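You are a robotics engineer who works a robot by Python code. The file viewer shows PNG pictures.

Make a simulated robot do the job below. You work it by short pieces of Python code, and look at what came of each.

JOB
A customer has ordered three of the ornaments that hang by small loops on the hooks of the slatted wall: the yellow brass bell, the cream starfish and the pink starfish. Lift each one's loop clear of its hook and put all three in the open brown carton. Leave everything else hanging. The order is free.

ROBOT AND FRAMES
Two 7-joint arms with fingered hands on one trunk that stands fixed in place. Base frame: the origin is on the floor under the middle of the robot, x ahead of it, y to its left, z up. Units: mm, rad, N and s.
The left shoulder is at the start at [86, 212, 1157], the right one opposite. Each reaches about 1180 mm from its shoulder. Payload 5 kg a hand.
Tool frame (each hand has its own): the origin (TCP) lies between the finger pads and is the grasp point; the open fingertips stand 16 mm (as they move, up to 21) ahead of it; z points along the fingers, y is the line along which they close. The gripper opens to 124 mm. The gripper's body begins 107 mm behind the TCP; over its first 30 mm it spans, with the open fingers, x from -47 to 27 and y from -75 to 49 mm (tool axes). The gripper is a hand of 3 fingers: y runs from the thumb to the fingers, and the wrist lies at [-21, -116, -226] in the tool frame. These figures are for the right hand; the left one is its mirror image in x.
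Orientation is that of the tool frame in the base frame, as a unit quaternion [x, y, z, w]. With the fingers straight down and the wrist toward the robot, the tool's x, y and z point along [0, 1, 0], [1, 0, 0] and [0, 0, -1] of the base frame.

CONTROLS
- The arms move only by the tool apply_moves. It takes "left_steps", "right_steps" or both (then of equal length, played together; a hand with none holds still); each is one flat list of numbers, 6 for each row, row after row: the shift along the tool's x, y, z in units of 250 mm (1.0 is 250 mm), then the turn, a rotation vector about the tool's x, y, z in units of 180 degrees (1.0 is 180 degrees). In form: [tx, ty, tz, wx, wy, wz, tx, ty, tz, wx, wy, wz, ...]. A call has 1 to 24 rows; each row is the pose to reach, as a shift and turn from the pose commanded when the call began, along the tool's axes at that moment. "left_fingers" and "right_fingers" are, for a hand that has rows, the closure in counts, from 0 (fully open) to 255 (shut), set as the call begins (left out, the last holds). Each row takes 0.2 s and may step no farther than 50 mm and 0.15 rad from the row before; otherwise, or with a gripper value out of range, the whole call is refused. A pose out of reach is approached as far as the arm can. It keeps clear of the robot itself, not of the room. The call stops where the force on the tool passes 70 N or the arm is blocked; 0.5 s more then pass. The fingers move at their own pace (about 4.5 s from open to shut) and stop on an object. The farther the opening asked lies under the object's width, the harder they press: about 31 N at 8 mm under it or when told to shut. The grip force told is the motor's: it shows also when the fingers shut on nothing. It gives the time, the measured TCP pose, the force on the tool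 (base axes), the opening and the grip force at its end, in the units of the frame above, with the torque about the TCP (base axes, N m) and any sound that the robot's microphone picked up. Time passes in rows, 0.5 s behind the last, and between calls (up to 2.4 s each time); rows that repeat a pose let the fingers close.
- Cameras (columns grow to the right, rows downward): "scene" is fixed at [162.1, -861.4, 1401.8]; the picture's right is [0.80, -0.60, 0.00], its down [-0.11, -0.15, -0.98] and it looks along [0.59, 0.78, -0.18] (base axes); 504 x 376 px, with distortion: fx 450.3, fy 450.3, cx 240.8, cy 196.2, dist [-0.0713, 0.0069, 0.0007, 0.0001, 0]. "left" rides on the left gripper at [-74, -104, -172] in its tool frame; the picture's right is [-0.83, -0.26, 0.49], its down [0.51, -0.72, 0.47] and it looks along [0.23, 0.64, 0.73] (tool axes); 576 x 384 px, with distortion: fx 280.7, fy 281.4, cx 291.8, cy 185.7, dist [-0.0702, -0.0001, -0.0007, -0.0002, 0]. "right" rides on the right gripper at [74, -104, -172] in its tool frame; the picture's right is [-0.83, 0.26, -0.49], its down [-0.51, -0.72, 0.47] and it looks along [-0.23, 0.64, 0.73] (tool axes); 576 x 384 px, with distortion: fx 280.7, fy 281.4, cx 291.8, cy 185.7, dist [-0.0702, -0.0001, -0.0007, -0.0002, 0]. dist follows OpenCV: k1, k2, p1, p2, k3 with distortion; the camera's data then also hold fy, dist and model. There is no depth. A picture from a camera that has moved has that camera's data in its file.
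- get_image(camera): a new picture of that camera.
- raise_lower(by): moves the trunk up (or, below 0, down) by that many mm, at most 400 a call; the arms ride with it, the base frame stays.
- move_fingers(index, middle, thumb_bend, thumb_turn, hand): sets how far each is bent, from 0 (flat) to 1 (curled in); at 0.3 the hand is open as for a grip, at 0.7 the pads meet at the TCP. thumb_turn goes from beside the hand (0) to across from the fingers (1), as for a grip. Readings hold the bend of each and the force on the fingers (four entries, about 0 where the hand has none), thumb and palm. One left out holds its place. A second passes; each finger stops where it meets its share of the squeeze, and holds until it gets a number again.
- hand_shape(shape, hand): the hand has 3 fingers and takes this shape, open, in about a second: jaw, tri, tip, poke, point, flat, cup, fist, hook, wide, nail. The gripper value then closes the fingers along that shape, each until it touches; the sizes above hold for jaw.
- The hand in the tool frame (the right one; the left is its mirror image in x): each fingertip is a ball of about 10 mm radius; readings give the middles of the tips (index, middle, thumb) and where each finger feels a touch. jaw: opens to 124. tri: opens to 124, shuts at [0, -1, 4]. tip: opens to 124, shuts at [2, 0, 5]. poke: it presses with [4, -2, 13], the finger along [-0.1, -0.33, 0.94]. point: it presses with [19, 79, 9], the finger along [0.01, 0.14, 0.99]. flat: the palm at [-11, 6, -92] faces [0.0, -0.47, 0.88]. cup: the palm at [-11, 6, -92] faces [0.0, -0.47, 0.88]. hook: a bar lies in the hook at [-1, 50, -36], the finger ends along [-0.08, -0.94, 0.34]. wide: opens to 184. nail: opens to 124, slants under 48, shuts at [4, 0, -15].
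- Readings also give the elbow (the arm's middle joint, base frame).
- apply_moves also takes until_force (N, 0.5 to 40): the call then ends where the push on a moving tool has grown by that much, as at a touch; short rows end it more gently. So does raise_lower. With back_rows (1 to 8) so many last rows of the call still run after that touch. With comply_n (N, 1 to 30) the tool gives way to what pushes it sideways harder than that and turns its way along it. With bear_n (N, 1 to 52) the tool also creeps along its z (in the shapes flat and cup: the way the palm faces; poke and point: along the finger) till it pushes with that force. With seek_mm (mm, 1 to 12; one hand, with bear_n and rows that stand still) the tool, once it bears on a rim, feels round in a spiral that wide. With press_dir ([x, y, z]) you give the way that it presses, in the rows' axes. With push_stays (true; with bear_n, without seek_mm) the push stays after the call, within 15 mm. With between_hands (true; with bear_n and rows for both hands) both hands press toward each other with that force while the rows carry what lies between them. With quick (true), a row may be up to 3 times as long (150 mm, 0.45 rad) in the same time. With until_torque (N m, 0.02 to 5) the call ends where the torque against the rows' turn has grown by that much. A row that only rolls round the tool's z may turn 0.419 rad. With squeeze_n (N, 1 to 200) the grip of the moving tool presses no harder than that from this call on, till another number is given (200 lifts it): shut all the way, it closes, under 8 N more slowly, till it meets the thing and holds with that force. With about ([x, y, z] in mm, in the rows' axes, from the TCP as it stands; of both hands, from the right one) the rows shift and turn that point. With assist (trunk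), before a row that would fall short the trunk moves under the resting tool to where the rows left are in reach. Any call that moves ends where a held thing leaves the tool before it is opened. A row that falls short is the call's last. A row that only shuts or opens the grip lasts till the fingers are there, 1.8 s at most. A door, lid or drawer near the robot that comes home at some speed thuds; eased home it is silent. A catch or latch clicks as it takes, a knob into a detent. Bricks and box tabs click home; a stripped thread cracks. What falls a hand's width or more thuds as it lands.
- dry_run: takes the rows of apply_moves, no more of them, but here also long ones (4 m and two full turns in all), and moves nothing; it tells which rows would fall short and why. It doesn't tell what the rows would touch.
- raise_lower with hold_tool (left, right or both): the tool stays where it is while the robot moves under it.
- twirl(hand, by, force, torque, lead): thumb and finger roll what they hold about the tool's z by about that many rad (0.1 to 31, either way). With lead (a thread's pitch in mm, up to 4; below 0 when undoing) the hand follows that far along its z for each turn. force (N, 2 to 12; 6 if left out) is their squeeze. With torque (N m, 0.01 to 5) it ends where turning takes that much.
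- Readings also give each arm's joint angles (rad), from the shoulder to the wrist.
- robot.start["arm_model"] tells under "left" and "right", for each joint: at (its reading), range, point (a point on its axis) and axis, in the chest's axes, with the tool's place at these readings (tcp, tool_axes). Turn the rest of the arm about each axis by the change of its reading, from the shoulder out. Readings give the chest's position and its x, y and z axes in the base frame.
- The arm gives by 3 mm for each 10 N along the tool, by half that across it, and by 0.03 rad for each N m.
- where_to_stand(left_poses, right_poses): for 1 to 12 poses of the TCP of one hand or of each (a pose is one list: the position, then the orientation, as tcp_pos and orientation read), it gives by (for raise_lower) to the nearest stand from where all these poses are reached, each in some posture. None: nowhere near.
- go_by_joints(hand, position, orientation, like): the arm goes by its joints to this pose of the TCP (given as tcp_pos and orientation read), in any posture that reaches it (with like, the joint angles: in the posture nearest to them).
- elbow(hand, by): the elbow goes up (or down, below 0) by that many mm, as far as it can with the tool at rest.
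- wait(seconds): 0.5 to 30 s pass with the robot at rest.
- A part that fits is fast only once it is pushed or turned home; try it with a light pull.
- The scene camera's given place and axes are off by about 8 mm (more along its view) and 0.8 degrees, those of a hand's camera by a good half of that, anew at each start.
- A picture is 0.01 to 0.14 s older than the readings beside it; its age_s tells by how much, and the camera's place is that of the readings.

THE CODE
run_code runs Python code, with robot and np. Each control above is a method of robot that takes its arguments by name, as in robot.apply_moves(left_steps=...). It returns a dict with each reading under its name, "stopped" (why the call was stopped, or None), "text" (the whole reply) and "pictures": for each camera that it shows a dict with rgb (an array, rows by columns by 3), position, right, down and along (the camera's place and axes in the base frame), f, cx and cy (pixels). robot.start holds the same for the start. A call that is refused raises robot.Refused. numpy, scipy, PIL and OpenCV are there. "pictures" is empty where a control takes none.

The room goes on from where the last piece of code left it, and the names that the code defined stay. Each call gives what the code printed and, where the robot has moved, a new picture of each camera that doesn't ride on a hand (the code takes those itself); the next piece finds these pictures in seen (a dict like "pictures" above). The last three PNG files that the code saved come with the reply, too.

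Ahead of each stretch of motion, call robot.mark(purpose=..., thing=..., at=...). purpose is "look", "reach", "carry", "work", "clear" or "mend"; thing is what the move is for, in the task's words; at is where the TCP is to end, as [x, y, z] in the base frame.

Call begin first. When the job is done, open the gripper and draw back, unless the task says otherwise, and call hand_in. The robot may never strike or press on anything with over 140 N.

Request:
begin()

```text
The code runs in /workdir/runs/start0.
time_s: 0.0
left_tcp_pos: [592.6, 101.0, 1390.6]
left_orientation: [0.707, 0.707, 0.0, 0.0]
left_ft_force: [-0.1, -0.2, -0.3]
left_wrist_torque: [-0.01, 0.01, -0.01]
left_gripper_width: 123.6
left_grasp_force: 0.0
left_shape: jaw
left_bend: [0.3, 0.3, 0.3, 0.97]
left_finger forces: [0.1, 0.0, 0.1, 0.0, 0.0, 0.1]
left_fingertips: [[-9.1, 70.9, 3.7], [16.3, 71.2, 5.3], [-0.3, -72.3, 1.5]]
left_joint angles: [2.601, 0.648, -1.042, 1.857, -1.6, 2.011, -1.977]
left_elbow: [441.2, 477.2, 1350.2]
right_tcp_pos: [484.5, -356.2, 1381.0]
right_orientation: [0.707, 0.707, 0.0, -0.001]
right_ft_force: [0.1, 0.2, -0.8]
right_wrist_torque: [0.05, 0.01, -0.04]
right_gripper_width: 123.9
right_grasp_force: 0.0
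right_shape: jaw
right_bend: [0.3, 0.3, 0.3, 0.97]
right_finger forces: [0.1, 0.0, 0.0, 0.0, 0.0, 0.0]
right_fingertips: [[8.8, 71.1, 4.1], [-15.9, 72.1, 5.0], [0.2, -71.8, 1.6]]
right_joint angles: [0.792, 2.066, 0.592, 2.007, -1.115, 1.484, -2.48]
right_elbow: [60.4, -622.9, 1402.4]
trunk travel left (down, up): [-350.0, 213.0]
chest position: [68.3, -1.1, 1168.8]
chest axes: [[0.843, -0.0002, -0.5379], [0.0002, 1.0, 0.0], [0.5379, -0.0001, 0.843]]
at 0 s; pictures: scene
```

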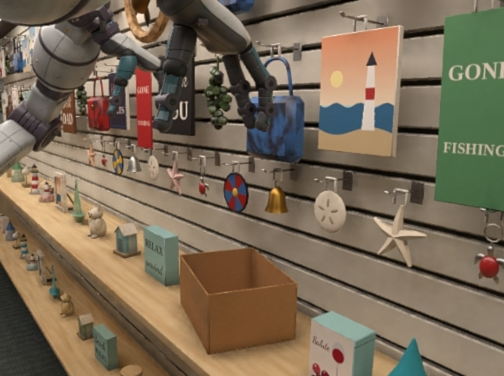

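```python
from PIL import Image
import cv2, json
def save(p,name,s=2):
    im=Image.fromarray(np.asarray(p['rgb']).astype(np.uint8))
    im=im.resize((im.width*s,im.height*s),Image.LANCZOS); im.save(name)
print(robot.start.keys())
P={}
for c in ['scene','left','right']:
    r=robot.get_image(camera=c); P[c]=r['pictures'][c]
    print(c,{k:v for k,v in P[c].items() if k!='rgb'})
    save(P[c],c+'.png',3 if c=='scene' else 2)
print(robot.start['arm_model'])
```

```text
dict_keys(['stopped', 'text', 'time_s', 'left_tcp_pos', 'left_orientation', 'left_ft_force', 'left_wrist_torque', 'left_gripper_width', 'left_grasp_force', 'left_shape', 'left_bend', 'left_finger forces', 'left_fingertips', 'left_joint angles', 'left_elbow', 'right_tcp_pos', 'right_orientation', 'right_ft_force', 'right_wrist_torque', 'right_gripper_width', 'right_grasp_force', 'right_shape', 'right_bend', 'right_finger forces', 'right_fingertips', 'right_joint angles', 'right_elbow', 'trunk travel left (down, up)', 'chest position', 'chest axes', 'pictures', 'arm_model'])
scene {'position': array([ 162.1, -861.4, 1401.8]), 'right': array([ 0.7984, -0.6021,  0.    ]), 'down': array([-0.1109, -0.147 , -0.9829]), 'along': array([ 0.5918,  0.7848, -0.1841]), 'f': 450.3, 'cx': 240.8, 'cy': 196.2, 'fy': 450.3, 'dist': array([-0.0713,  0.0069,  0.0007,  0.0001,  0.    ]), 'model': 'radial', 'age_s': 0.102}
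left {'position': array([ 487.9,   26.2, 1562.5]), 'right': array([-0.2619, -0.8317, -0.4896]), 'down': array([-0.7225,  0.5053, -0.4719]), 'along': array([ 0.6398,  0.2302, -0.7333]), 'f': 280.7, 'cx': 291.8, 'cy': 185.7, 'fy': 281.4, 'dist': array([-0.0702, -0.0001, -0.0007, -0.0002,  0.    ]), 'model': 'radial', 'age_s': 0.11}
right {'position': array([ 380.2, -282.7, 1552.5]), 'right': array([ 0.2606, -0.8297,  0.4936]), 'down': array([-0.7214, -0.5071, -0.4716]), 'along': array([ 0.6415, -0.2332, -0.7308]), 'f': 280.7, 'cx': 291.8, 'cy': 185.7, 'fy': 281.4, 'dist': array([-0.0702, -0.0001, -0.0007, -0.0002,  0.    ]), 'model': 'radial', 'age_s': 0.118}
{'left': {'at': [2.60019, 0.64787, -1.04196, 1.85703, -1.60012, 2.00992, -1.97693], 'range': [[-1.15192, 2.96706], [-0.40143, 2.56563], [-2.56563, 2.56563], [0.03491, 2.51327], [-2.86234, 2.86234], [-2.00713, 2.00713], [-3.00197, 3.00197]], 'point': [[20.0, 127.9, 0.0], [20.0, 211.7, 0.0], [79.0, 298.3, 98.1], [210.7, 475.7, 352.3], [184.5, 372.1, 451.5], [102.5, 122.6, 597.1], [154.0, 122.6, 577.8]], 'axis': [[0.0, -1.0, 0.0], [-0.857, 0.0, 0.5153], [-0.4109, -0.6035, -0.6833], [0.8969, -0.4022, -0.184], [0.2732, 0.8308, -0.4849], [0.3214, 0.3962, 0.86], [-0.9368, 0.0005, 0.3499]], 'slides': [False, False, False, False, False, False, False], 'tcp': [321.4, 101.1, 469.2], 'tool_axes': [[0.0, 1.0, -0.0014], [0.8432, 0.0007, 0.5376], [0.5376, -0.0012, -0.8432]]}, 'right': {'at': [0.79186, 2.06664, 0.59097, 2.0073, -1.11544, 1.48388, -2.47959], 'range': [[-1.15192, 2.96706], [-0.40143, 2.56563], [-2.56563, 2.56563], [0.03491, 2.51327], [-2.86234, 2.86234], [-2.00713, 2.00713], [-3.00197, 3.00197]], 'point': [[20.0, -128.0, 0.0], [20.0, -211.7, 0.0], [-28.6, -338.0, 48.0], [-133.5, -623.0, 193.5], [-90.7, -561.1, 318.3],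 [16.2, -377.3, 530.4], [67.7, -377.3, 511.2]], 'axis': [[0.0, -1.0, 0.0], [-0.7026, 0.0, -0.7116], [-0.3385, -0.8796, 0.3342], [-0.9112, 0.395, 0.1167], [0.3558, 0.6121, 0.7062], [-0.2144, 0.789, -0.5758], [0.9371, -0.0001, -0.3491]], 'slides': [False, False, False, False, False, False, False], 'tcp': [235.1, -356.0, 402.7], 'tool_axes': [[0.0002, 1.0, 0.0002], [0.8427, -0.0003, 0.5383], [0.5383, 0.0001, -0.8427]]}}
at 0 s; pictures: scene.png, left.png, right.png
```

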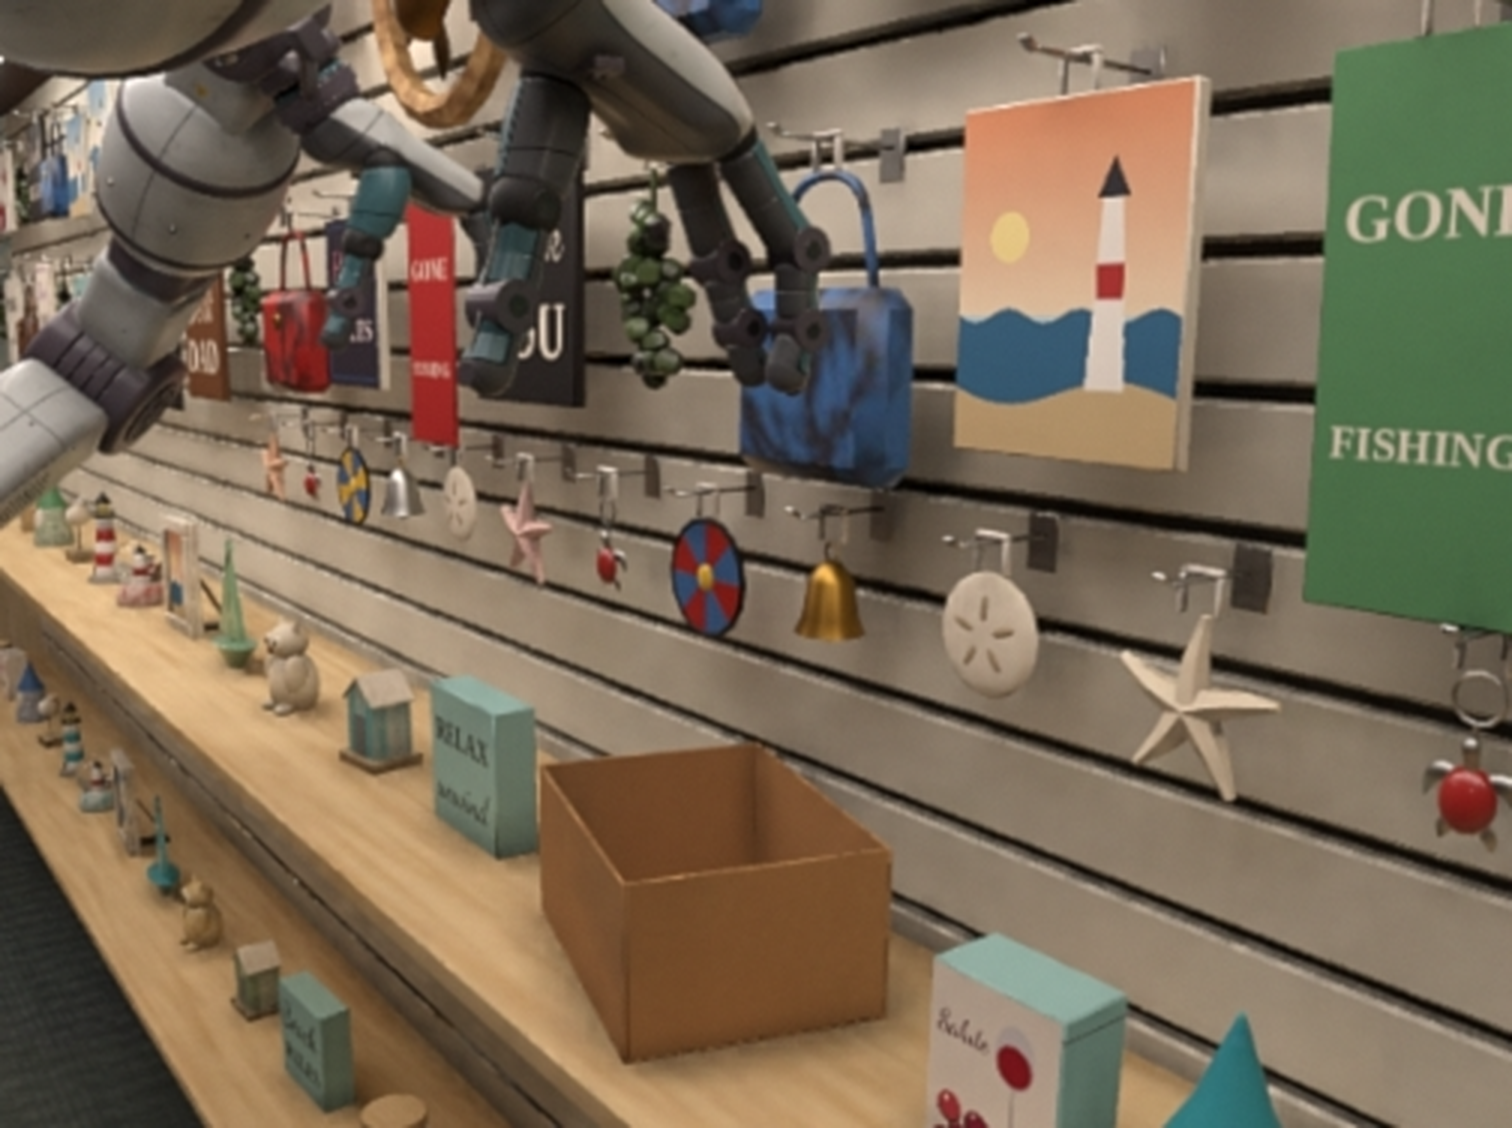

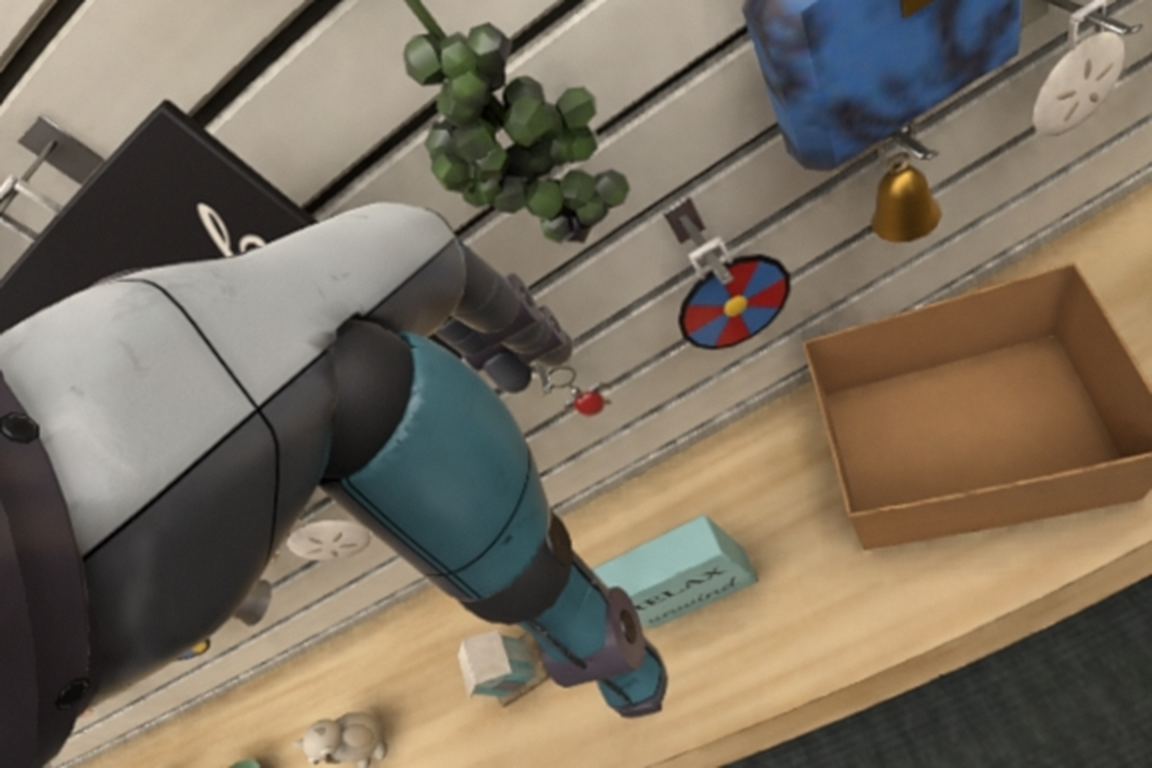

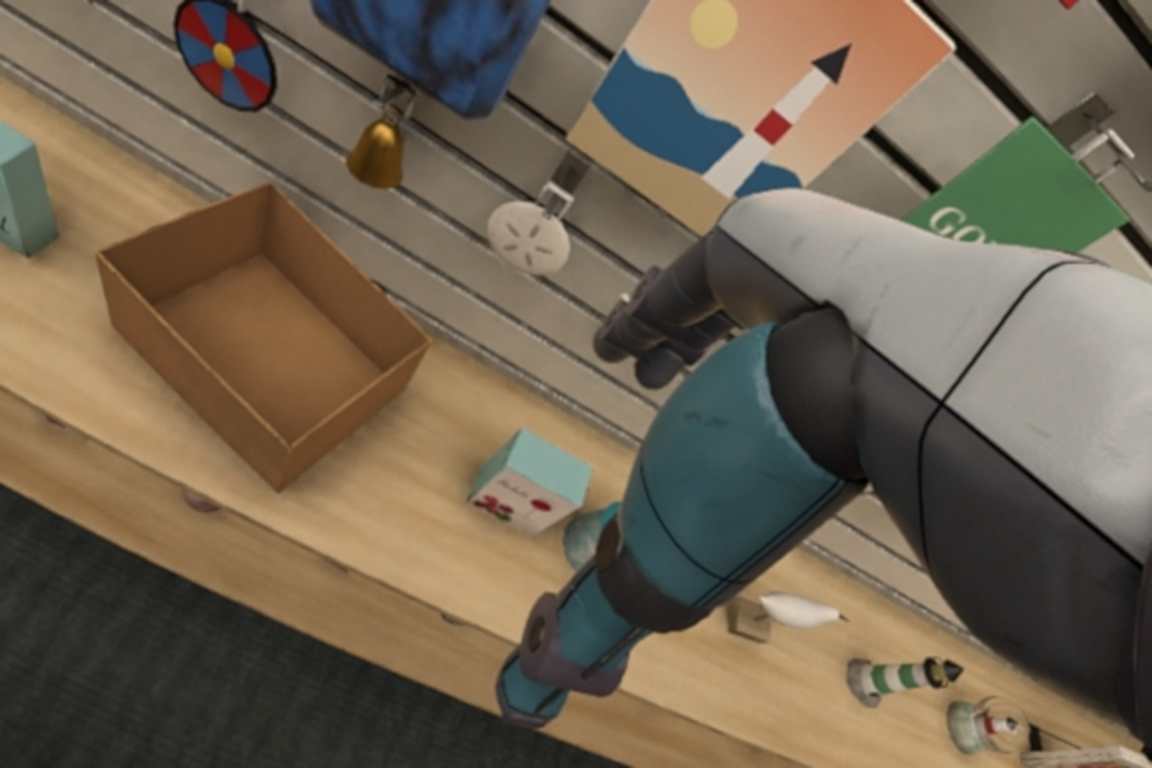

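```python
from scipy.spatial.transform import Rotation as Rot
np.set_printoptions(precision=1,suppress=True,linewidth=150)
def K(p): return np.array([[p['f'],0,p['cx']],[0,p['fy'],p['cy']],[0,0,1.]])
def ray(p,u,v):
    x,y=cv2.undistortPoints(np.array([[[u,v]]],float),K(p),np.array(p['dist']))[0,0]
    d=x*p['right']+y*p['down']+p['along']; return np.array(p['position']),d/np.linalg.norm(d)
def proj(p,X):
    X=np.atleast_2d(X).astype(float)-p['position']
    C=np.c_[X@p['right'],X@p['down'],X@p['along']]
    return cv2.projectPoints(C,np.zeros(3),np.zeros(3),K(p),np.array(p['dist']))[0][:,0]
def tri(obs):
    A=np.zeros((3,3));b=np.zeros(3);R=[]
    for p,u,v in obs:
        o,d=ray(p,u,v);M=np.eye(3)-np.outer(d,d);A+=M;b+=M@o;R.append((o,M))
    X=np.linalg.solve(A,b);return X,np.array([np.linalg.norm(M@(X-o)) for o,M in R])
def onplane(p,u,v,ax,val):
    o,d=ray(p,u,v);return o+d*(val-o[ax])/d[ax]
def S(u,v): return (P['scene'],(u+.5)/3-.5,(v+.5)/3-.5)
def L(u,v): return (P['left'],(u+.5)/2-.5,(v+.5)/2-.5)
def R_(u,v): return (P['right'],(u+.5)/2-.5,(v+.5)/2-.5)
pts={'wheel':[S(706,577),L(736,306),R_(224,55)],
'dollar':[S(988,634),L(1079,84),R_(528,238)],
'bell top':[S(830,560),L(901,165),R_(386,122)],
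'carton far-left':[S(757,745),L(806,343),R_(271,184)],
'carton far-right':[S(890,848),L(1074,266),R_(430,341)],
'carton near-left':[S(541,768),L(851,515),R_(99,254)],
'carton near-right':[S(626,882),R_(289,451)],
'carton near-right bottom':[S(628,1061),R_(280,489)],
'carton near-left bottom':[S(543,910),L(866,548),R_(112,325)],
'bell hook tip':[S(790,511),L(932,154)],
'dollar hook tip':[S(947,540),L(1137,27)],
}
for k,o in pts.items(): print(k,*tri(o))
def crop(p,box,s,name):
    im=Image.fromarray(np.asarray(p['rgb']).astype(np.uint8)).crop(box)
    im.resize((im.width*s,im.height*s),Image.BICUBIC).save(name)
def avg(c,n=8):
    ims=[]
    for i in range(n):
        p=robot.get_image(camera=c)['pictures'][c]; ims.append(np.asarray(p['rgb']).astype(float))
    p=dict(p);p['rgb']=np.mean(ims,0);return p
Sc=avg('scene')
crop(Sc,(70,120,230,220),8,'a.png');crop(Sc,(240,150,440,280),7,'b.png')
```

```text
wheel [ 782.    -1.8 1206.3] [11.2  6.4  5. ]
dollar [ 788.  -298.3 1211.8] [8.8 5.1 3.8]
bell top [ 784.8 -149.1 1239.3] [10.1  3.4  6.7]
carton far-left [ 800.7  -46.7 1075.6] [9.6 5.2 5. ]
carton far-right [ 733.9 -268.6 1073. ] [10.   5.8  5.1]
carton near-left [ 633.6    3.8 1077.7] [7.9 4.  5.9]
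carton near-right [ 562.4 -223.8 1083.1] [7. 7.]
carton near-right bottom [ 566.5 -220.9  964.6] [4.3 4.3]
carton near-left bottom [632.4   4.9 964.2] [7.2 2.6 5.5]
bell hook tip [ 749.8 -149.1 1278.1] [8. 8.]
dollar hook tip [ 750.5 -298.4 1276.4] [6.6 6.6]
at 0 s; pictures: a.png, b.png
```

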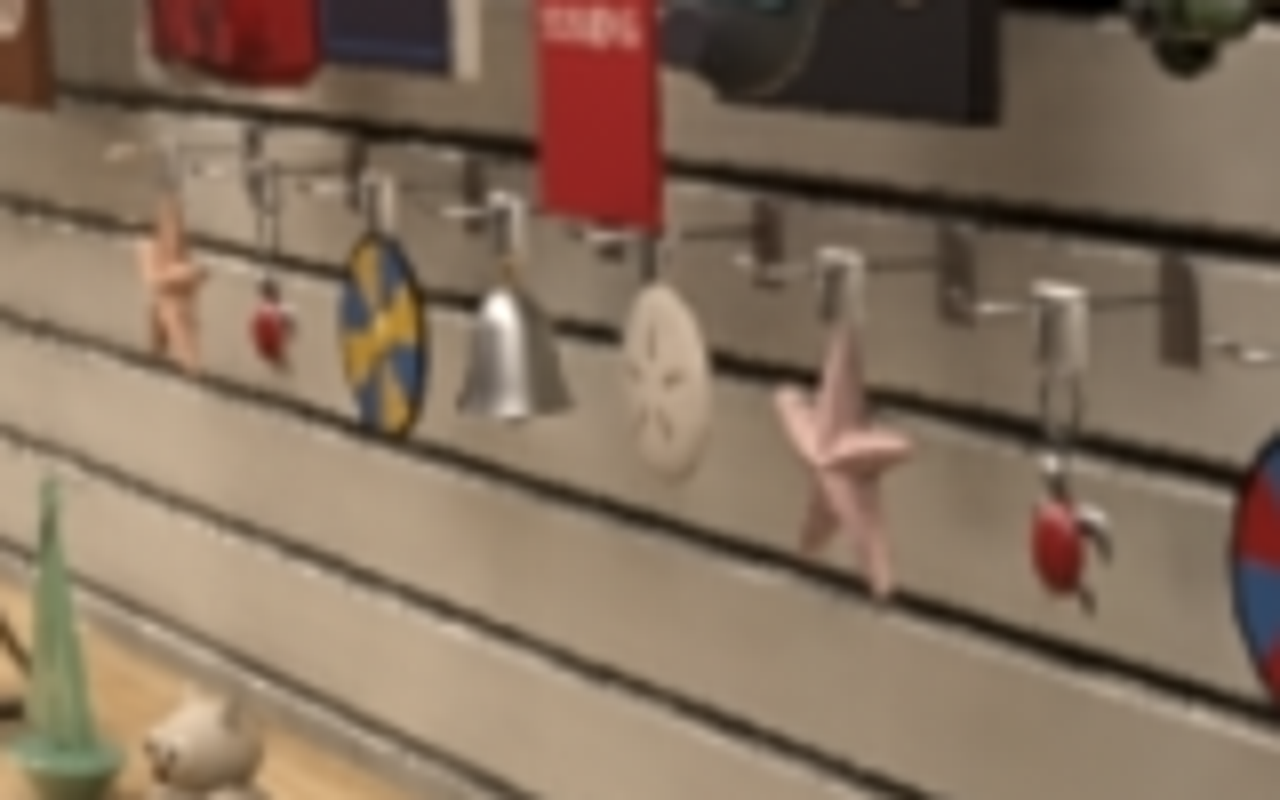

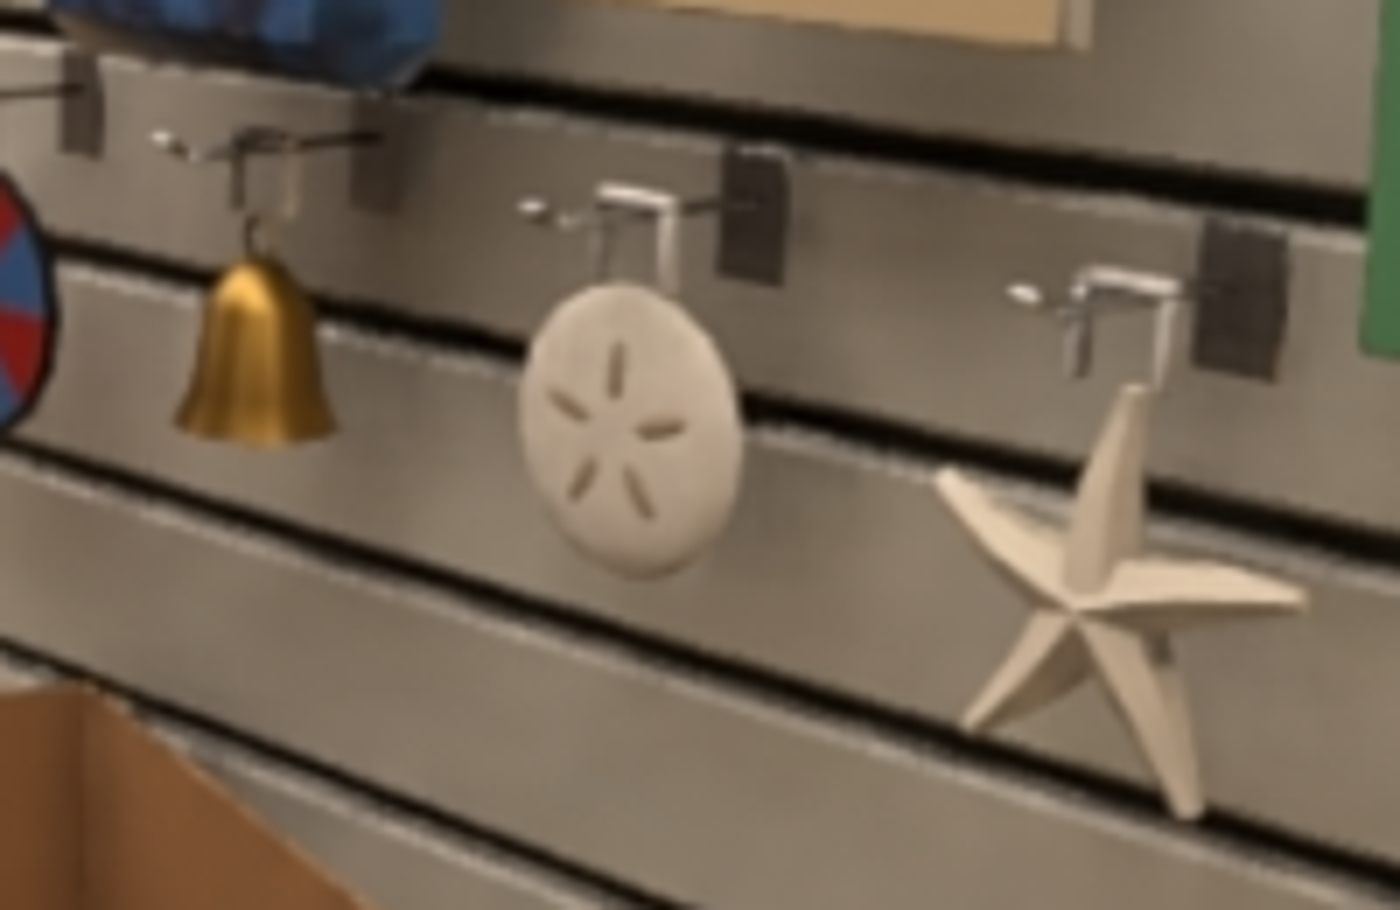

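```python
Lc=avg('left');Rc=avg('right')
crop(Lc,(320,0,576,190),5,'a.png');crop(Rc,(80,0,320,160),6,'b.png');crop(Sc,(140,60,310,230),7,'c.png')
```

```text
at 0 s; pictures: a.png, b.png, c.png
```

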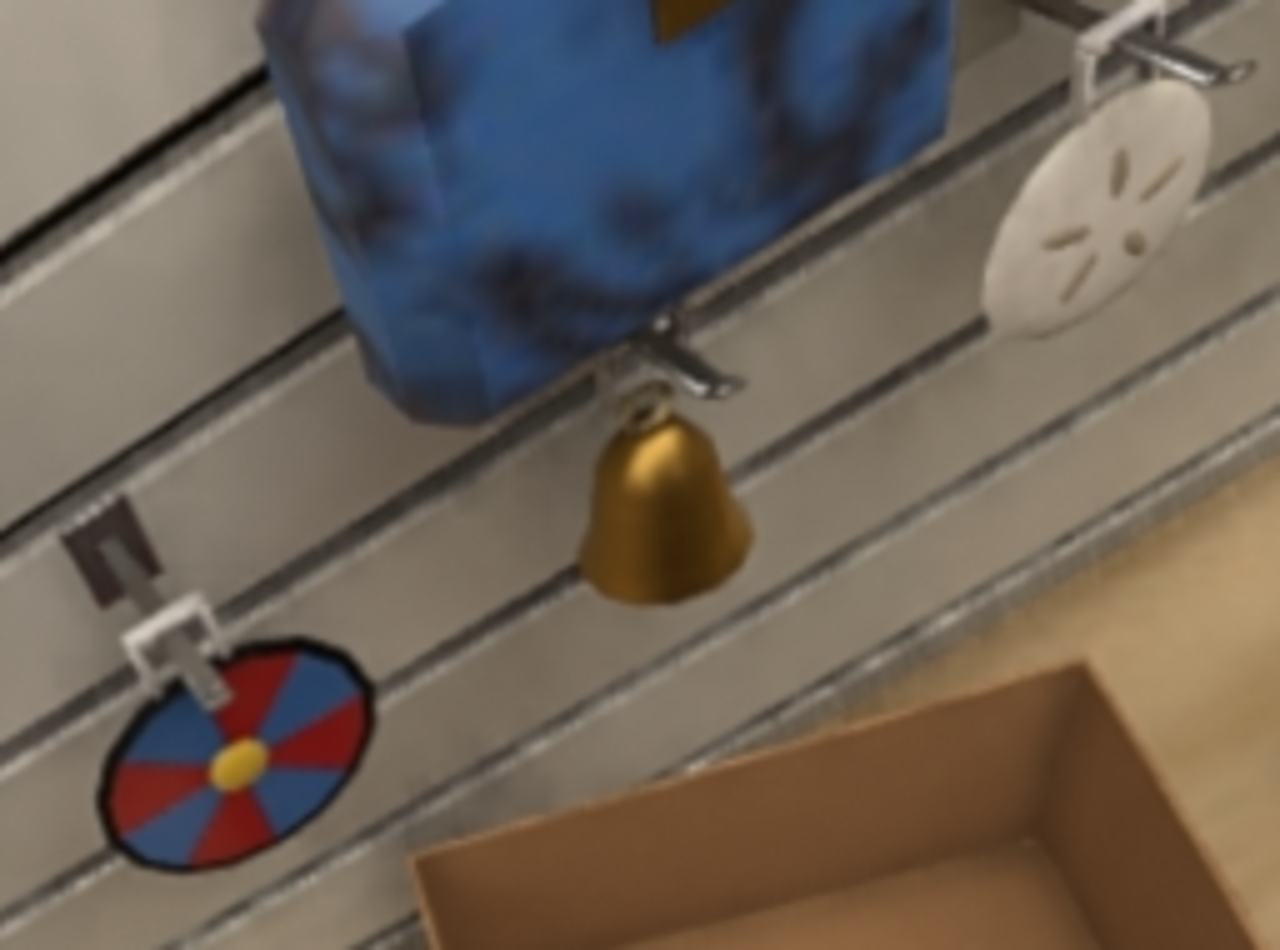

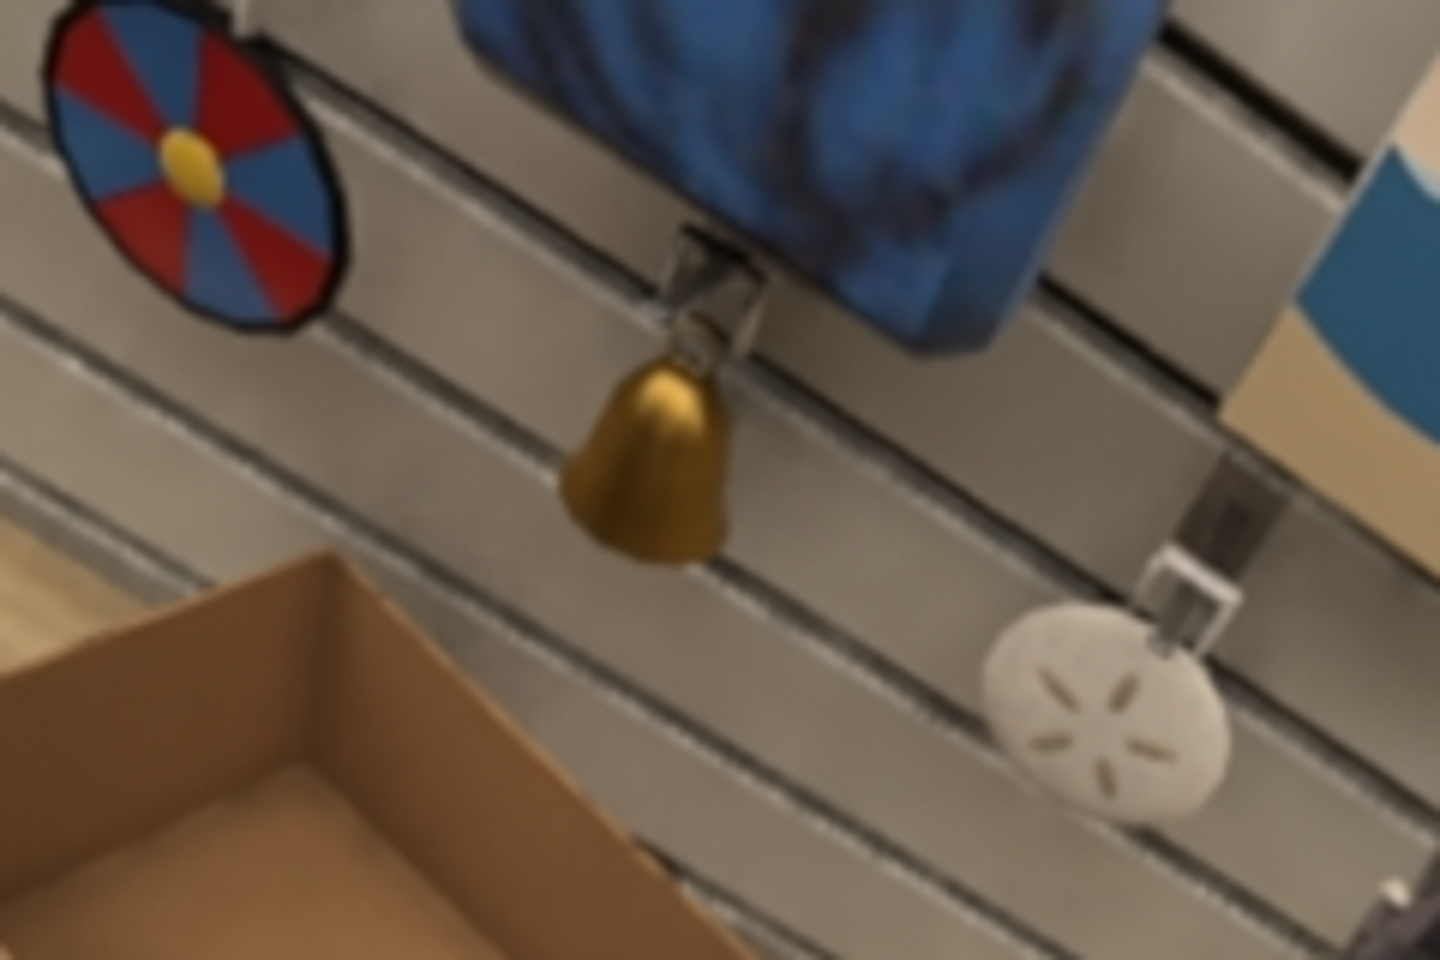

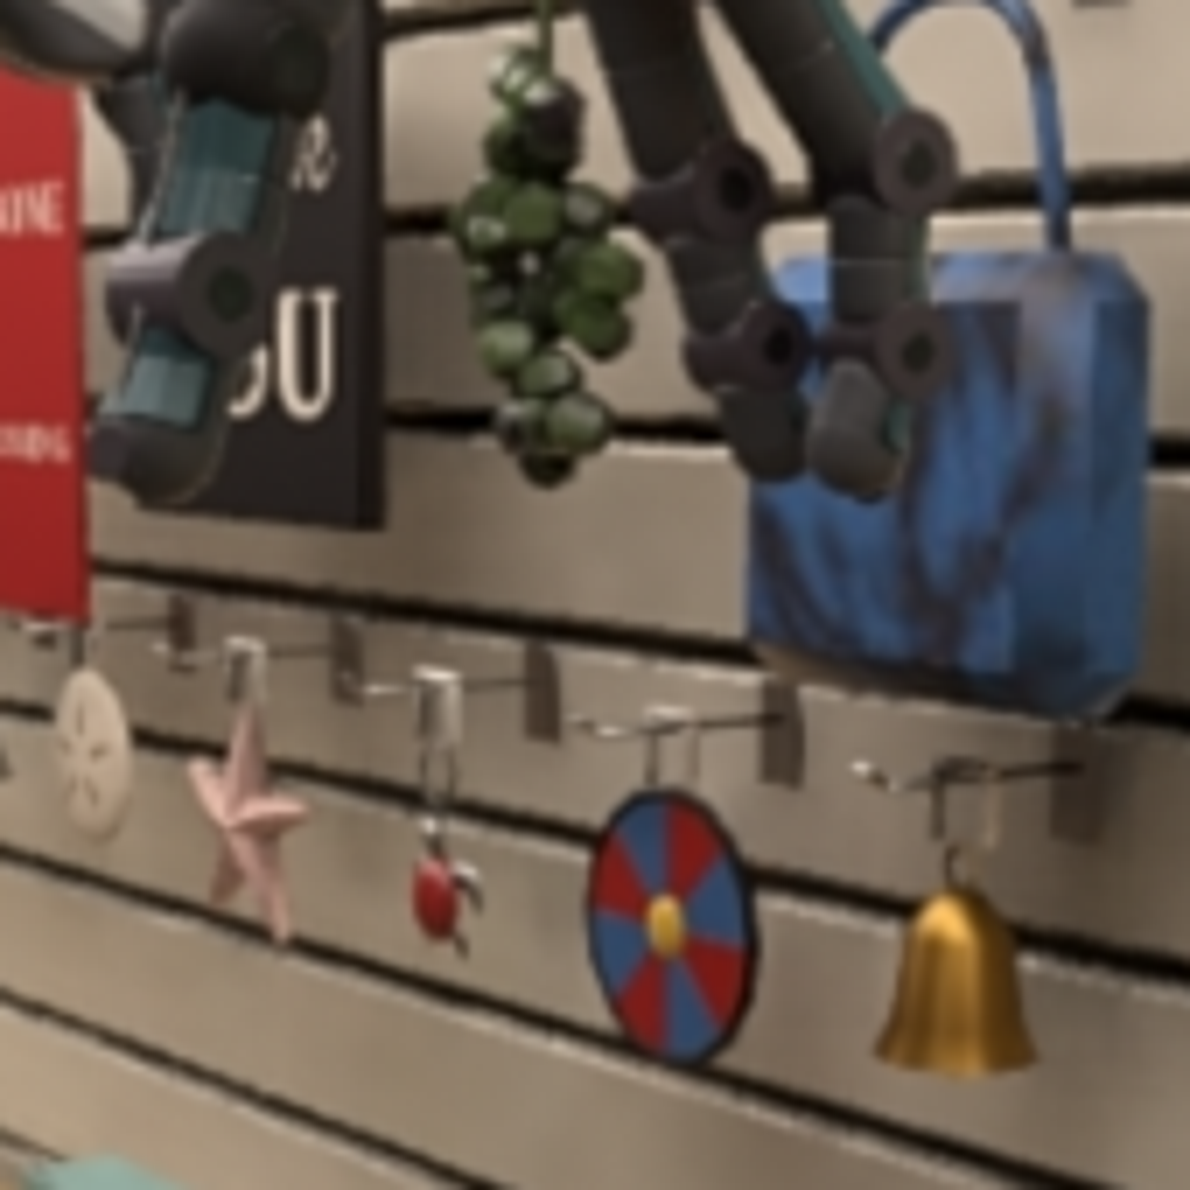

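```python
from scipy.optimize import least_squares
def cc(p,b,s): return lambda x,y:(p,b[0]+(x+.5)/s-.5,b[1]+(y+.5)/s-.5)
for n,p in (('scene',Sc),('left',Lc),('right',Rc)): p['name']=n;P[n]['name']=n
Sa=cc(Sc,(70,120),8);Sb=cc(Sc,(240,150),7);Sd=cc(Sc,(140,60),7);La=cc(Lc,(320,0),5);Ra=cc(Rc,(80,0),6)
OBS={'wheel':[Sd(664,925),La(240,764),Ra(191,167)],
'dollar':[Sb(613,428),La(1110,222),Ra(1098,728)],
'dTL':[Sb(603,190),La(1085,45),Ra(1170,552)],
'dTR':[Sb(672,203),Ra(1237,597)],
'wTL':[Sd(652,712),La(130,642)],'wTR':[Sd(692,716),La(200,600)],
'bTL':[Sb(240,135),Ra(688,230)],'bTR':[Sb(292,140),Ra(765,275)],
'btip':[Sb(160,137),La(735,384)],'dtip':[Sb(528,206),La(1245,68)],
'cFL':[S(757,745),La(413,858),Ra(330,550)],
'cFR':[S(890,848),La(1084,661),R_(430,341)],
'cNL':[S(541,768),L(851,515),R_(99,254)],
'cNR':[S(626,882),R_(289,451)],
'cNRb':[S(628,1061),R_(280,489)],
'cNLb':[S(543,910),L(866,548),R_(112,325)],
'turtle':[Sd(435,897),L(589,403)],
'sun':[S(1009,237),R_(714,23)],
'lhtop':[S(1116,154),R_(851,44)],
'lhred':[S(1109,281),R_(772,128)],
'picBL':[S(954,446),Ra(1220,415)],
'picTR':[S(1198,77),R_(951,48)],
'boxNL':[S(936,958),R_(504,467)],
'relaxFR':[S(535,709),L(706,516)],
}
def corr(p,c):
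    q=dict(p);M=np.c_[p['right'],p['down'],p['along']]
    U,_,Vt=np.linalg.svd(M);M=U@Vt
    M2=M@Rot.from_rotvec(c[3:]).as_matrix()
    q['position']=p['position']+M@c[:3];q['right'],q['down'],q['along']=M2.T;return q
CN=['scene','left','right']
def BA(OBS,extra=None,verbose=True):
    names=list(OBS);X0=np.concatenate([tri(OBS[n])[0] for n in names])
    sig=np.r_[[5,5,8],[.009]*3,[3,3,4],[.005]*3,[3,3,4],[.005]*3]
    def res(v):
        C={n:v[6*i:6*i+6] for i,n in enumerate(CN)};X=dict(zip(names,v[18:].reshape(-1,3)))
        r=[v[:18]/sig];cache={}
        for n in names:
            for p,u,w in OBS[n]:
                if id(p) not in cache: cache[id(p)]=corr(p,C[p['name']])
                r.append((proj(cache[id(p)],X[n])[0]-[u,w])/.5)
        z=[X[k][2] for k in('cFL','cFR','cNL','cNR')];r.append((np.array(z)-np.mean(z))/.7)
        r.append((X['cNR']-X['cNRb'])[:2]/1.);r.append((X['cNL']-X['cNLb'])[:2]/1.)
        z=[X[k][2] for k in('dTL','dTR','wTL','wTR','bTL','bTR')];r.append((np.array(z)-np.mean(z))/1.)
        if extra: r+=extra(X)
        return np.concatenate(r)
    s=least_squares(res,np.r_[np.zeros(18),X0],x_scale=np.r_[sig,np.ones(len(X0))*3],loss='soft_l1')
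    C={n:s.x[6*i:6*i+6] for i,n in enumerate(CN)};X=dict(zip(names,s.x[18:].reshape(-1,3)))
    if verbose:
        for n in CN: print(n,C[n][:3],np.degrees(C[n][3:]).round(2).tolist())
        for n in names: print(n,X[n],[float(np.linalg.norm(proj(corr(p,C[p['name']]),X[n])[0]-[u,w]).round(1)) for p,u,w in OBS[n]])
    return C,X
C,X=BA(OBS)
def cp(p): return corr(p,C[p['name']])
def op(o,ax,val): return onplane(cp(o[0]),o[1],o[2],ax,val)
x0=X['dTL'][0]
for n,o in dict(sTL=Sb(1085,273),sTR=Sb(1173,288),top=Sb(1135,388),l=Sb(943,477),r=Sb(1303,600),bl=Sb(968,725),br=Sb(1188,815),c=Sb(1075,608),belltop=Sb(255,258),bellL=Sb(175,428),bellR=Sb(340,432),bellB=Sb(258,432),
  pTL=Sa(822,255),pTR=Sa(860,260),ptop=Sa(845,325),pl=Sa(782,393),pr=Sa(912,443),pbl=Sa(808,550),pbr=Sa(882,595)).items(): print(n,op(o,0,x0))
```

```text
scene [-1.2  6.5  0.8] [-0.36, -0.41, -0.22]
left [-0.1 -1.1 -4.7] [0.01, 0.02, 0.07]
right [-0.6 -0.8  1.1] [-0.02, 0.18, -0.11]
wheel [ 780.8   -0.7 1200.6] [0.1, 0.2, 0.2]
dollar [ 779.5 -298.7 1208.9] [0.2, 0.2, 0.2]
dTL [ 784.8 -287.7 1271.4] [0.1, 0.4, 0.7]
dTR [ 786.6 -310.5 1271.2] [0.3, 0.2]
wTL [ 783.7   10.6 1271.7] [0.4, 0.1]
wTR [ 783.3  -12.2 1271.6] [0.8, 0.2]
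bTL [ 785.3 -138.  1270.8] [0.3, 0.0]
bTR [ 787.1 -160.  1271.2] [0.1, 0.0]
btip [ 744.2 -150.1 1274.1] [0.1, 0.0]
dtip [ 745.1 -299.2 1273.4] [0.7, 0.4]
cFL [ 801.   -45.2 1068.4] [0.3, 0.2, 0.1]
cFR [ 732.7 -270.2 1068.5] [0.3, 0.0, 0.3]
cNL [ 632.9    5.  1068.2] [0.2, 0.3, 0.6]
cNR [ 564.7 -219.6 1068.7] [1.2, 1.4]
cNRb [ 565.4 -219.8  952.8] [0.4, 1.0]
cNLb [632.1   5.7 953.3] [0.5, 0.3, 0.6]
turtle [ 780.9  148.4 1189.3] [0.0, 0.0]
sun [ 769.1 -318.1 1448.7] [0.2, 0.1]
lhtop [ 770.  -390.7 1488.6] [0.0, 0.0]
lhred [ 768.9 -390.6 1422.1] [0.1, 0.1]
picBL [ 768.7 -280.2 1325.2] [0.2, 0.2]
picTR [ 772.9 -437.4 1522.1] [0.4, 0.2]
boxNL [ 648.2 -394.9 1066.5] [0.4, 0.5]
relaxFR [ 686.5  114.8 1079.5] [0.5, 0.3]
sTL [ 784.8 -438.1 1270.6]
sTR [ 784.8 -461.4 1270.5]
top [ 784.8 -453.4 1246.1]
l [ 784.8 -402.  1215.1]
r [ 784.8 -499.6 1206.3]
bl [ 784.8 -413.9 1155.2]
br [ 784.8 -475.7 1149.7]
c [ 784.8 -441.7 1191.2]
belltop [ 784.8 -146.7 1233.4]
bellL [ 784.8 -109.6 1173.6]
bellR [ 784.8 -186.4 1186.5]
bellB [ 784.8 -149.5 1179.6]
pTL [ 784.8  316.2 1273.2]
pTR [ 784.8  287.3 1273.5]
ptop [ 784.8  299.8 1248.9]
pl [ 784.8  350.8 1218.6]
pr [ 784.8  252.  1211.2]
pbl [ 784.8  333.2 1161. ]
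pbr [ 784.8  276.6 1152.5]
at 0 s; pictures: none, as the robot has not moved
```

```python
from scipy.spatial.transform import Slerp
from scipy.interpolate import PchipInterpolator
def RM(y,z):
    y=np.array(y,float);z=np.array(z,float);return Rot.from_matrix(np.c_[np.cross(y,z),y,z])
def E(ax,d): return Rot.from_euler(ax,d,degrees=True)
FWD={'right':RM([0,-1,0],[1,0,0]),'left':RM([0,1,0],[1,0,0])}
DOWN=RM([1,0,0],[0,0,-1])
CMD={h:(np.array(robot.start[h+'_tcp_pos']),Rot.from_quat(robot.start[h+'_orientation'])) for h in('left','right')}
def path(h,wps,step=40,astep=.13,nmin=2,start=None,ramp=2):
    p0,R0=start or CMD[h]
    Ps=[p0]+[np.array(w[0],float) for w in wps];Rs=[R0]+[w[1] for w in wps]
    c=[max(np.linalg.norm(Ps[i+1]-Ps[i])/step,(Rs[i].inv()*Rs[i+1]).magnitude()/astep,1e-3) for i in range(len(wps))]
    s=np.r_[0,np.cumsum(c)]
    n=max(nmin,int(np.ceil(s[-1]+ramp)))
    w=np.minimum(1,np.minimum(np.arange(1,n+1),np.arange(n,0,-1))/(ramp+1));t=np.minimum(np.cumsum(w)/w.sum()*s[-1],s[-1])
    f=PchipInterpolator(s,np.array(Ps));g=Slerp(s,Rot.concatenate(Rs))
    return [(f(x),g(x)) for x in t]
def rows(h,poses):
    p0,R0=CMD[h];o=[]
    for p,R in poses: o+=list(R0.inv().apply(p-p0)/250)+list((R0.inv()*R).as_rotvec()/np.pi)
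    return [float(x) for x in o]
def show(r,h):
    print('t',r['time_s'],'stopped',r['stopped'])
    for k in('tcp_pos','orientation','ft_force','wrist_torque','gripper_width','grasp_force','finger forces','fingertips','joint angles','elbow'): print(' ',k,np.array(r[h+'_'+k]).round(3).tolist())
    for k in r:
        if k not in robot.start: print(' *',k,r[k])
def go(h,poses,fingers=None,**kw):
    global last
    a={h+'_steps':rows(h,poses)}
    if fingers is not None:a[h+'_fingers']=fingers
    r=robot.apply_moves(**a,**kw);last=r
    CMD[h]=poses[-1] if not r['stopped'] else (np.array(r[h+'_tcp_pos']),Rot.from_quat(r[h+'_orientation']))
    show(r,h);return r
def dry(h,poses): print(robot.dry_run(**{h+'_steps':rows(h,poses)})['text'])
AM=robot.start['arm_model'];CP=np.array(robot.start['chest position']);CA=np.array(robot.start['chest axes']).T
def fk(h,q):
    m=AM[h];R=np.eye(3);t=np.zeros(3);pts=[]
    for i in range(7):
        p=np.array(m['point'][i]);a=np.array(m['axis'][i]);pts.append(R@p+t)
        Ri=Rot.from_rotvec(a/np.linalg.norm(a)*(q[i]-m['at'][i])).as_matrix()
        t=t+R@(p-Ri@p);R=R@Ri
    return CP+CA@(R@m['tcp']+t),Rot.from_matrix(CA@R@np.array(m['tool_axes']).T),CP+np.array(pts)@CA.T
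def ik(h,p,R,q0):
    lo,hi=np.array(AM[h]['range']).T
    def f(q):
        a,b,_=fk(h,q);return np.r_[a-p,(R.inv()*b).as_rotvec()*300,(q-q0)*3]
    s=least_squares(f,np.clip(q0,lo+1e-3,hi-1e-3),bounds=(lo,hi));return s.x,np.linalg.norm(s.fun[:6])
def sim(h,poses,q,every=4):
    for i,(p,R) in enumerate(poses):
        q,e=ik(h,p,R,np.array(q))
        if i%every==0 or i==len(poses)-1:
            pts=fk(h,q)[2];print(i,p,q.round(2).tolist(),round(e,1),'elb',pts[3],'wr',pts[5])
    return q
Rg=E('x',6)*FWD['right']
pa=path('right',[([690,-452,1184],Rg)]);print(len(pa));dry('right',pa+[(np.array([787,-452,1184.]),Rg)])
q=sim('right',pa+path('right',[([787,-452,1184],Rg),([700,-452,1196],Rg),([660,-180,1130],E('z',-45)*DOWN),([668,-180,985],E('z',-45)*DOWN)],start=pa[-1]),AM['right']['at'])
Lg=E('x',3)*FWD['left']
pb=path('left',[([690,306,1185],Lg)]);dry('left',pb+[(np.array([787,306,1185.]),Lg)])
q=sim('left',pb+path('left',[([787,306,1185],Lg),([700,306,1196],Lg),([680,-90,1130],E('z',45)*DOWN),([695,-90,985],E('z',45)*DOWN)],start=pb[-1]),AM['left']['at'])
```

```text
19
right hand would fall short: row 16, 17 (row 16: joint 4, 5 at its end (1 is at the shoulder); short by 5.0 mm and 0.035 rad; another posture of the arm reaches the last pose; with assist the robot looks for a place from which the rows are in reach)
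right fingertips at the last pose, as now bent (base frame): [[791.0, -524.0, 1187.0], [792.0, -522.0, 1162.0], [789.0, -381.0, 1192.0]]
0 [ 488.5 -358.1 1377.1] [0.8, 2.05, 0.58, 2.02, -1.14, 1.46, -2.44] 0.0 elb [  60.  -628.4 1396.4] wr [ 367.5 -382.4 1599.5]
4 [ 532.9 -378.7 1334.6] [0.92, 1.79, 0.47, 2.19, -1.48, 1.37, -1.99] 0.0 elb [  73.6 -675.7 1283.4] wr [ 352.5 -416.5 1509.9]
8 [ 581.2 -401.3 1288.3] [0.91, 1.44, 0.45, 2.37, -1.99, 1.45, -1.54] 0.0 elb [ 131.3 -689.2 1124.6] wr [ 352.5 -419.6 1397.9]
12 [ 629.6 -423.8 1241.9] [0.85, 1.21, 0.31, 2.48, -2.56, 1.48, -1.09] 0.0 elb [ 161.5 -664.4 1015.4] wr [ 381.3 -392.3 1287.2]
16 [ 677.9 -446.4 1195.6] [2.97, 1.45, -2.28, 2.44, -2.86, 1.54, -0.03] 17.7 elb [ 161.  -684.1 1206.4] wr [ 444.9 -344.  1214.5]
20 [ 753.6 -452.  1184. ] [2.97, 1.18, -2.45, 2.25, -2.86, 1.56, 0.32] 15.6 elb [ 243.5 -646.1 1289.9] wr [ 532.9 -326.  1189.6]
24 [ 697.8 -451.5 1196. ] [2.97, 1.35, -2.33, 2.38, -2.86, 1.59, 0.13] 14.3 elb [ 190.7 -674.1 1236.7] wr [ 472.4 -333.4 1208.6]
28 [ 676.6 -387.3 1189.8] [2.97, 1.36, -2.15, 2.43, -2.52, 1.55, -0.4] 0.0 elb [ 188.6 -673.7 1241.9] wr [ 445.8 -313.9 1267.3]
32 [ 664.8 -271.9 1172.4] [2.97, 1.06, -2.04, 2.35, -2.06, 1.63, -0.68] 0.0 elb [ 274.1 -614.5 1339.9] wr [ 471.8 -218.2 1329.1]
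36 [ 660.3 -187.2 1142.7] [2.92, 0.79, -1.99, 2.15, -1.71, 1.66, -1.01] 0.0 elb [ 352.8 -528.8 1400.3] wr [ 536.4 -127.9 1356.8]
40 [ 664.8 -180.  1034.2] [2.77, 0.73, -2.07, 2.15, -1.77, 1.61, -1.04] 0.0 elb [ 399.3 -508.3 1368. ] wr [ 567.9 -113.2 1259.7]
42 [ 668. -180.  985.] [2.71, 0.72, -2.11, 2.16, -1.84, 1.57, -0.98] 0.0 elb [ 415.4 -504.8 1347.3] wr [ 571.1 -113.2 1210.5]
left hand would fall short: row 12, 13, 14, 15, 16, 17, 18 (row 12: joint 4 at its end (1 is at the shoulder); short by 9.0 mm and 0.07 rad; another posture of the arm reaches the last pose; with assist the robot looks for a place from which the rows are in reach)
left fingertips at the last pose, as now bent (base frame): [[791.0, 376.0, 1198.0], [792.0, 378.0, 1173.0], [789.0, 234.0, 1181.0]]
0 [ 594.6  105.3 1386.3] [2.59, 0.67, -1.04, 1.89, -1.62, 1.99, -1.95] 0.0 elb [ 432.1  483.8 1345.7] wr [ 472.5  129.1 1608.3]
4 [ 617.   152.2 1339.2] [2.46, 0.89, -1.01, 2.17, -1.87, 1.82, -1.6] 0.0 elb [ 387.6  563.2 1277.9] wr [ 430.4  187.4 1508.6]
8 [ 641.3  203.5 1287.8] [2.27, 1.07, -1.03, 2.42, -2.29, 1.72, -1.14] 0.0 elb [ 335.9  616.4 1209.3] wr [ 405.9  215.2 1383.7]
12 [ 665.6  254.8 1236.4] [2.04, 1.12, -1.12, 2.51, -2.82, 1.8, -0.67] 7.6 elb [ 323.3  627.  1149.5] wr [ 423.2  211.  1264.6]
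16 [ 688.   301.7 1189.3] [2.87, 0.93, -2.37, 2.47, -2.86, 1.93, 0.37] 0.0 elb [ 331.4  578.  1344.1] wr [ 459.1  193.3 1165.1]
20 [ 783.3  306.  1185. ] [2.79, 0.83, -2.35, 2.22, -2.86, 1.81, 0.42] 0.0 elb [ 371.5  546.6 1345.9] wr [ 557.8  191.4 1157.6]
24 [ 695.8  296.6 1195.5] [2.94, 0.93, -2.36, 2.45, -2.75, 1.84, 0.27] 0.0 elb [ 317.1  579.5 1358.7] wr [ 462.6  194.8 1194. ]
28 [ 686.1  173.1 1186.5] [2.97, 0.73, -2.14, 2.39, -2.24, 1.72, -0.08] 0.0 elb [ 353.4  508.8 1421.3] wr [ 457.7  103.9 1274.7]
32 [ 681.3    3.  1165.8] [2.9, 0.4, -1.94, 2.09, -1.78, 1.67, -0.44] 0.0 elb [ 422.8  364.4 1462.2] wr [ 500.5  -53.  1335.7]
36 [ 680.   -89.6 1132.4] [2.78, 0.19, -1.87, 1.75, -1.5, 1.72, -0.92] 0.0 elb [ 471.9  267.5 1436.3] wr [ 577.7 -155.2 1356. ]
40 [ 693.2  -90.  1000.7] [2.64, 0.16, -1.97, 1.79, -1.62, 1.62, -0.83] 0.0 elb [ 511.4  252.  1374.4] wr [ 596.3 -156.9 1226.2]
41 [695. -90. 985.] [2.62, 0.15, -1.98, 1.79, -1.64, 1.61, -0.81] 0.0 elb [ 515.6  249.7 1366.3] wr [ 598.  -156.9 1210.5]
at 0 s; pictures: scene
```

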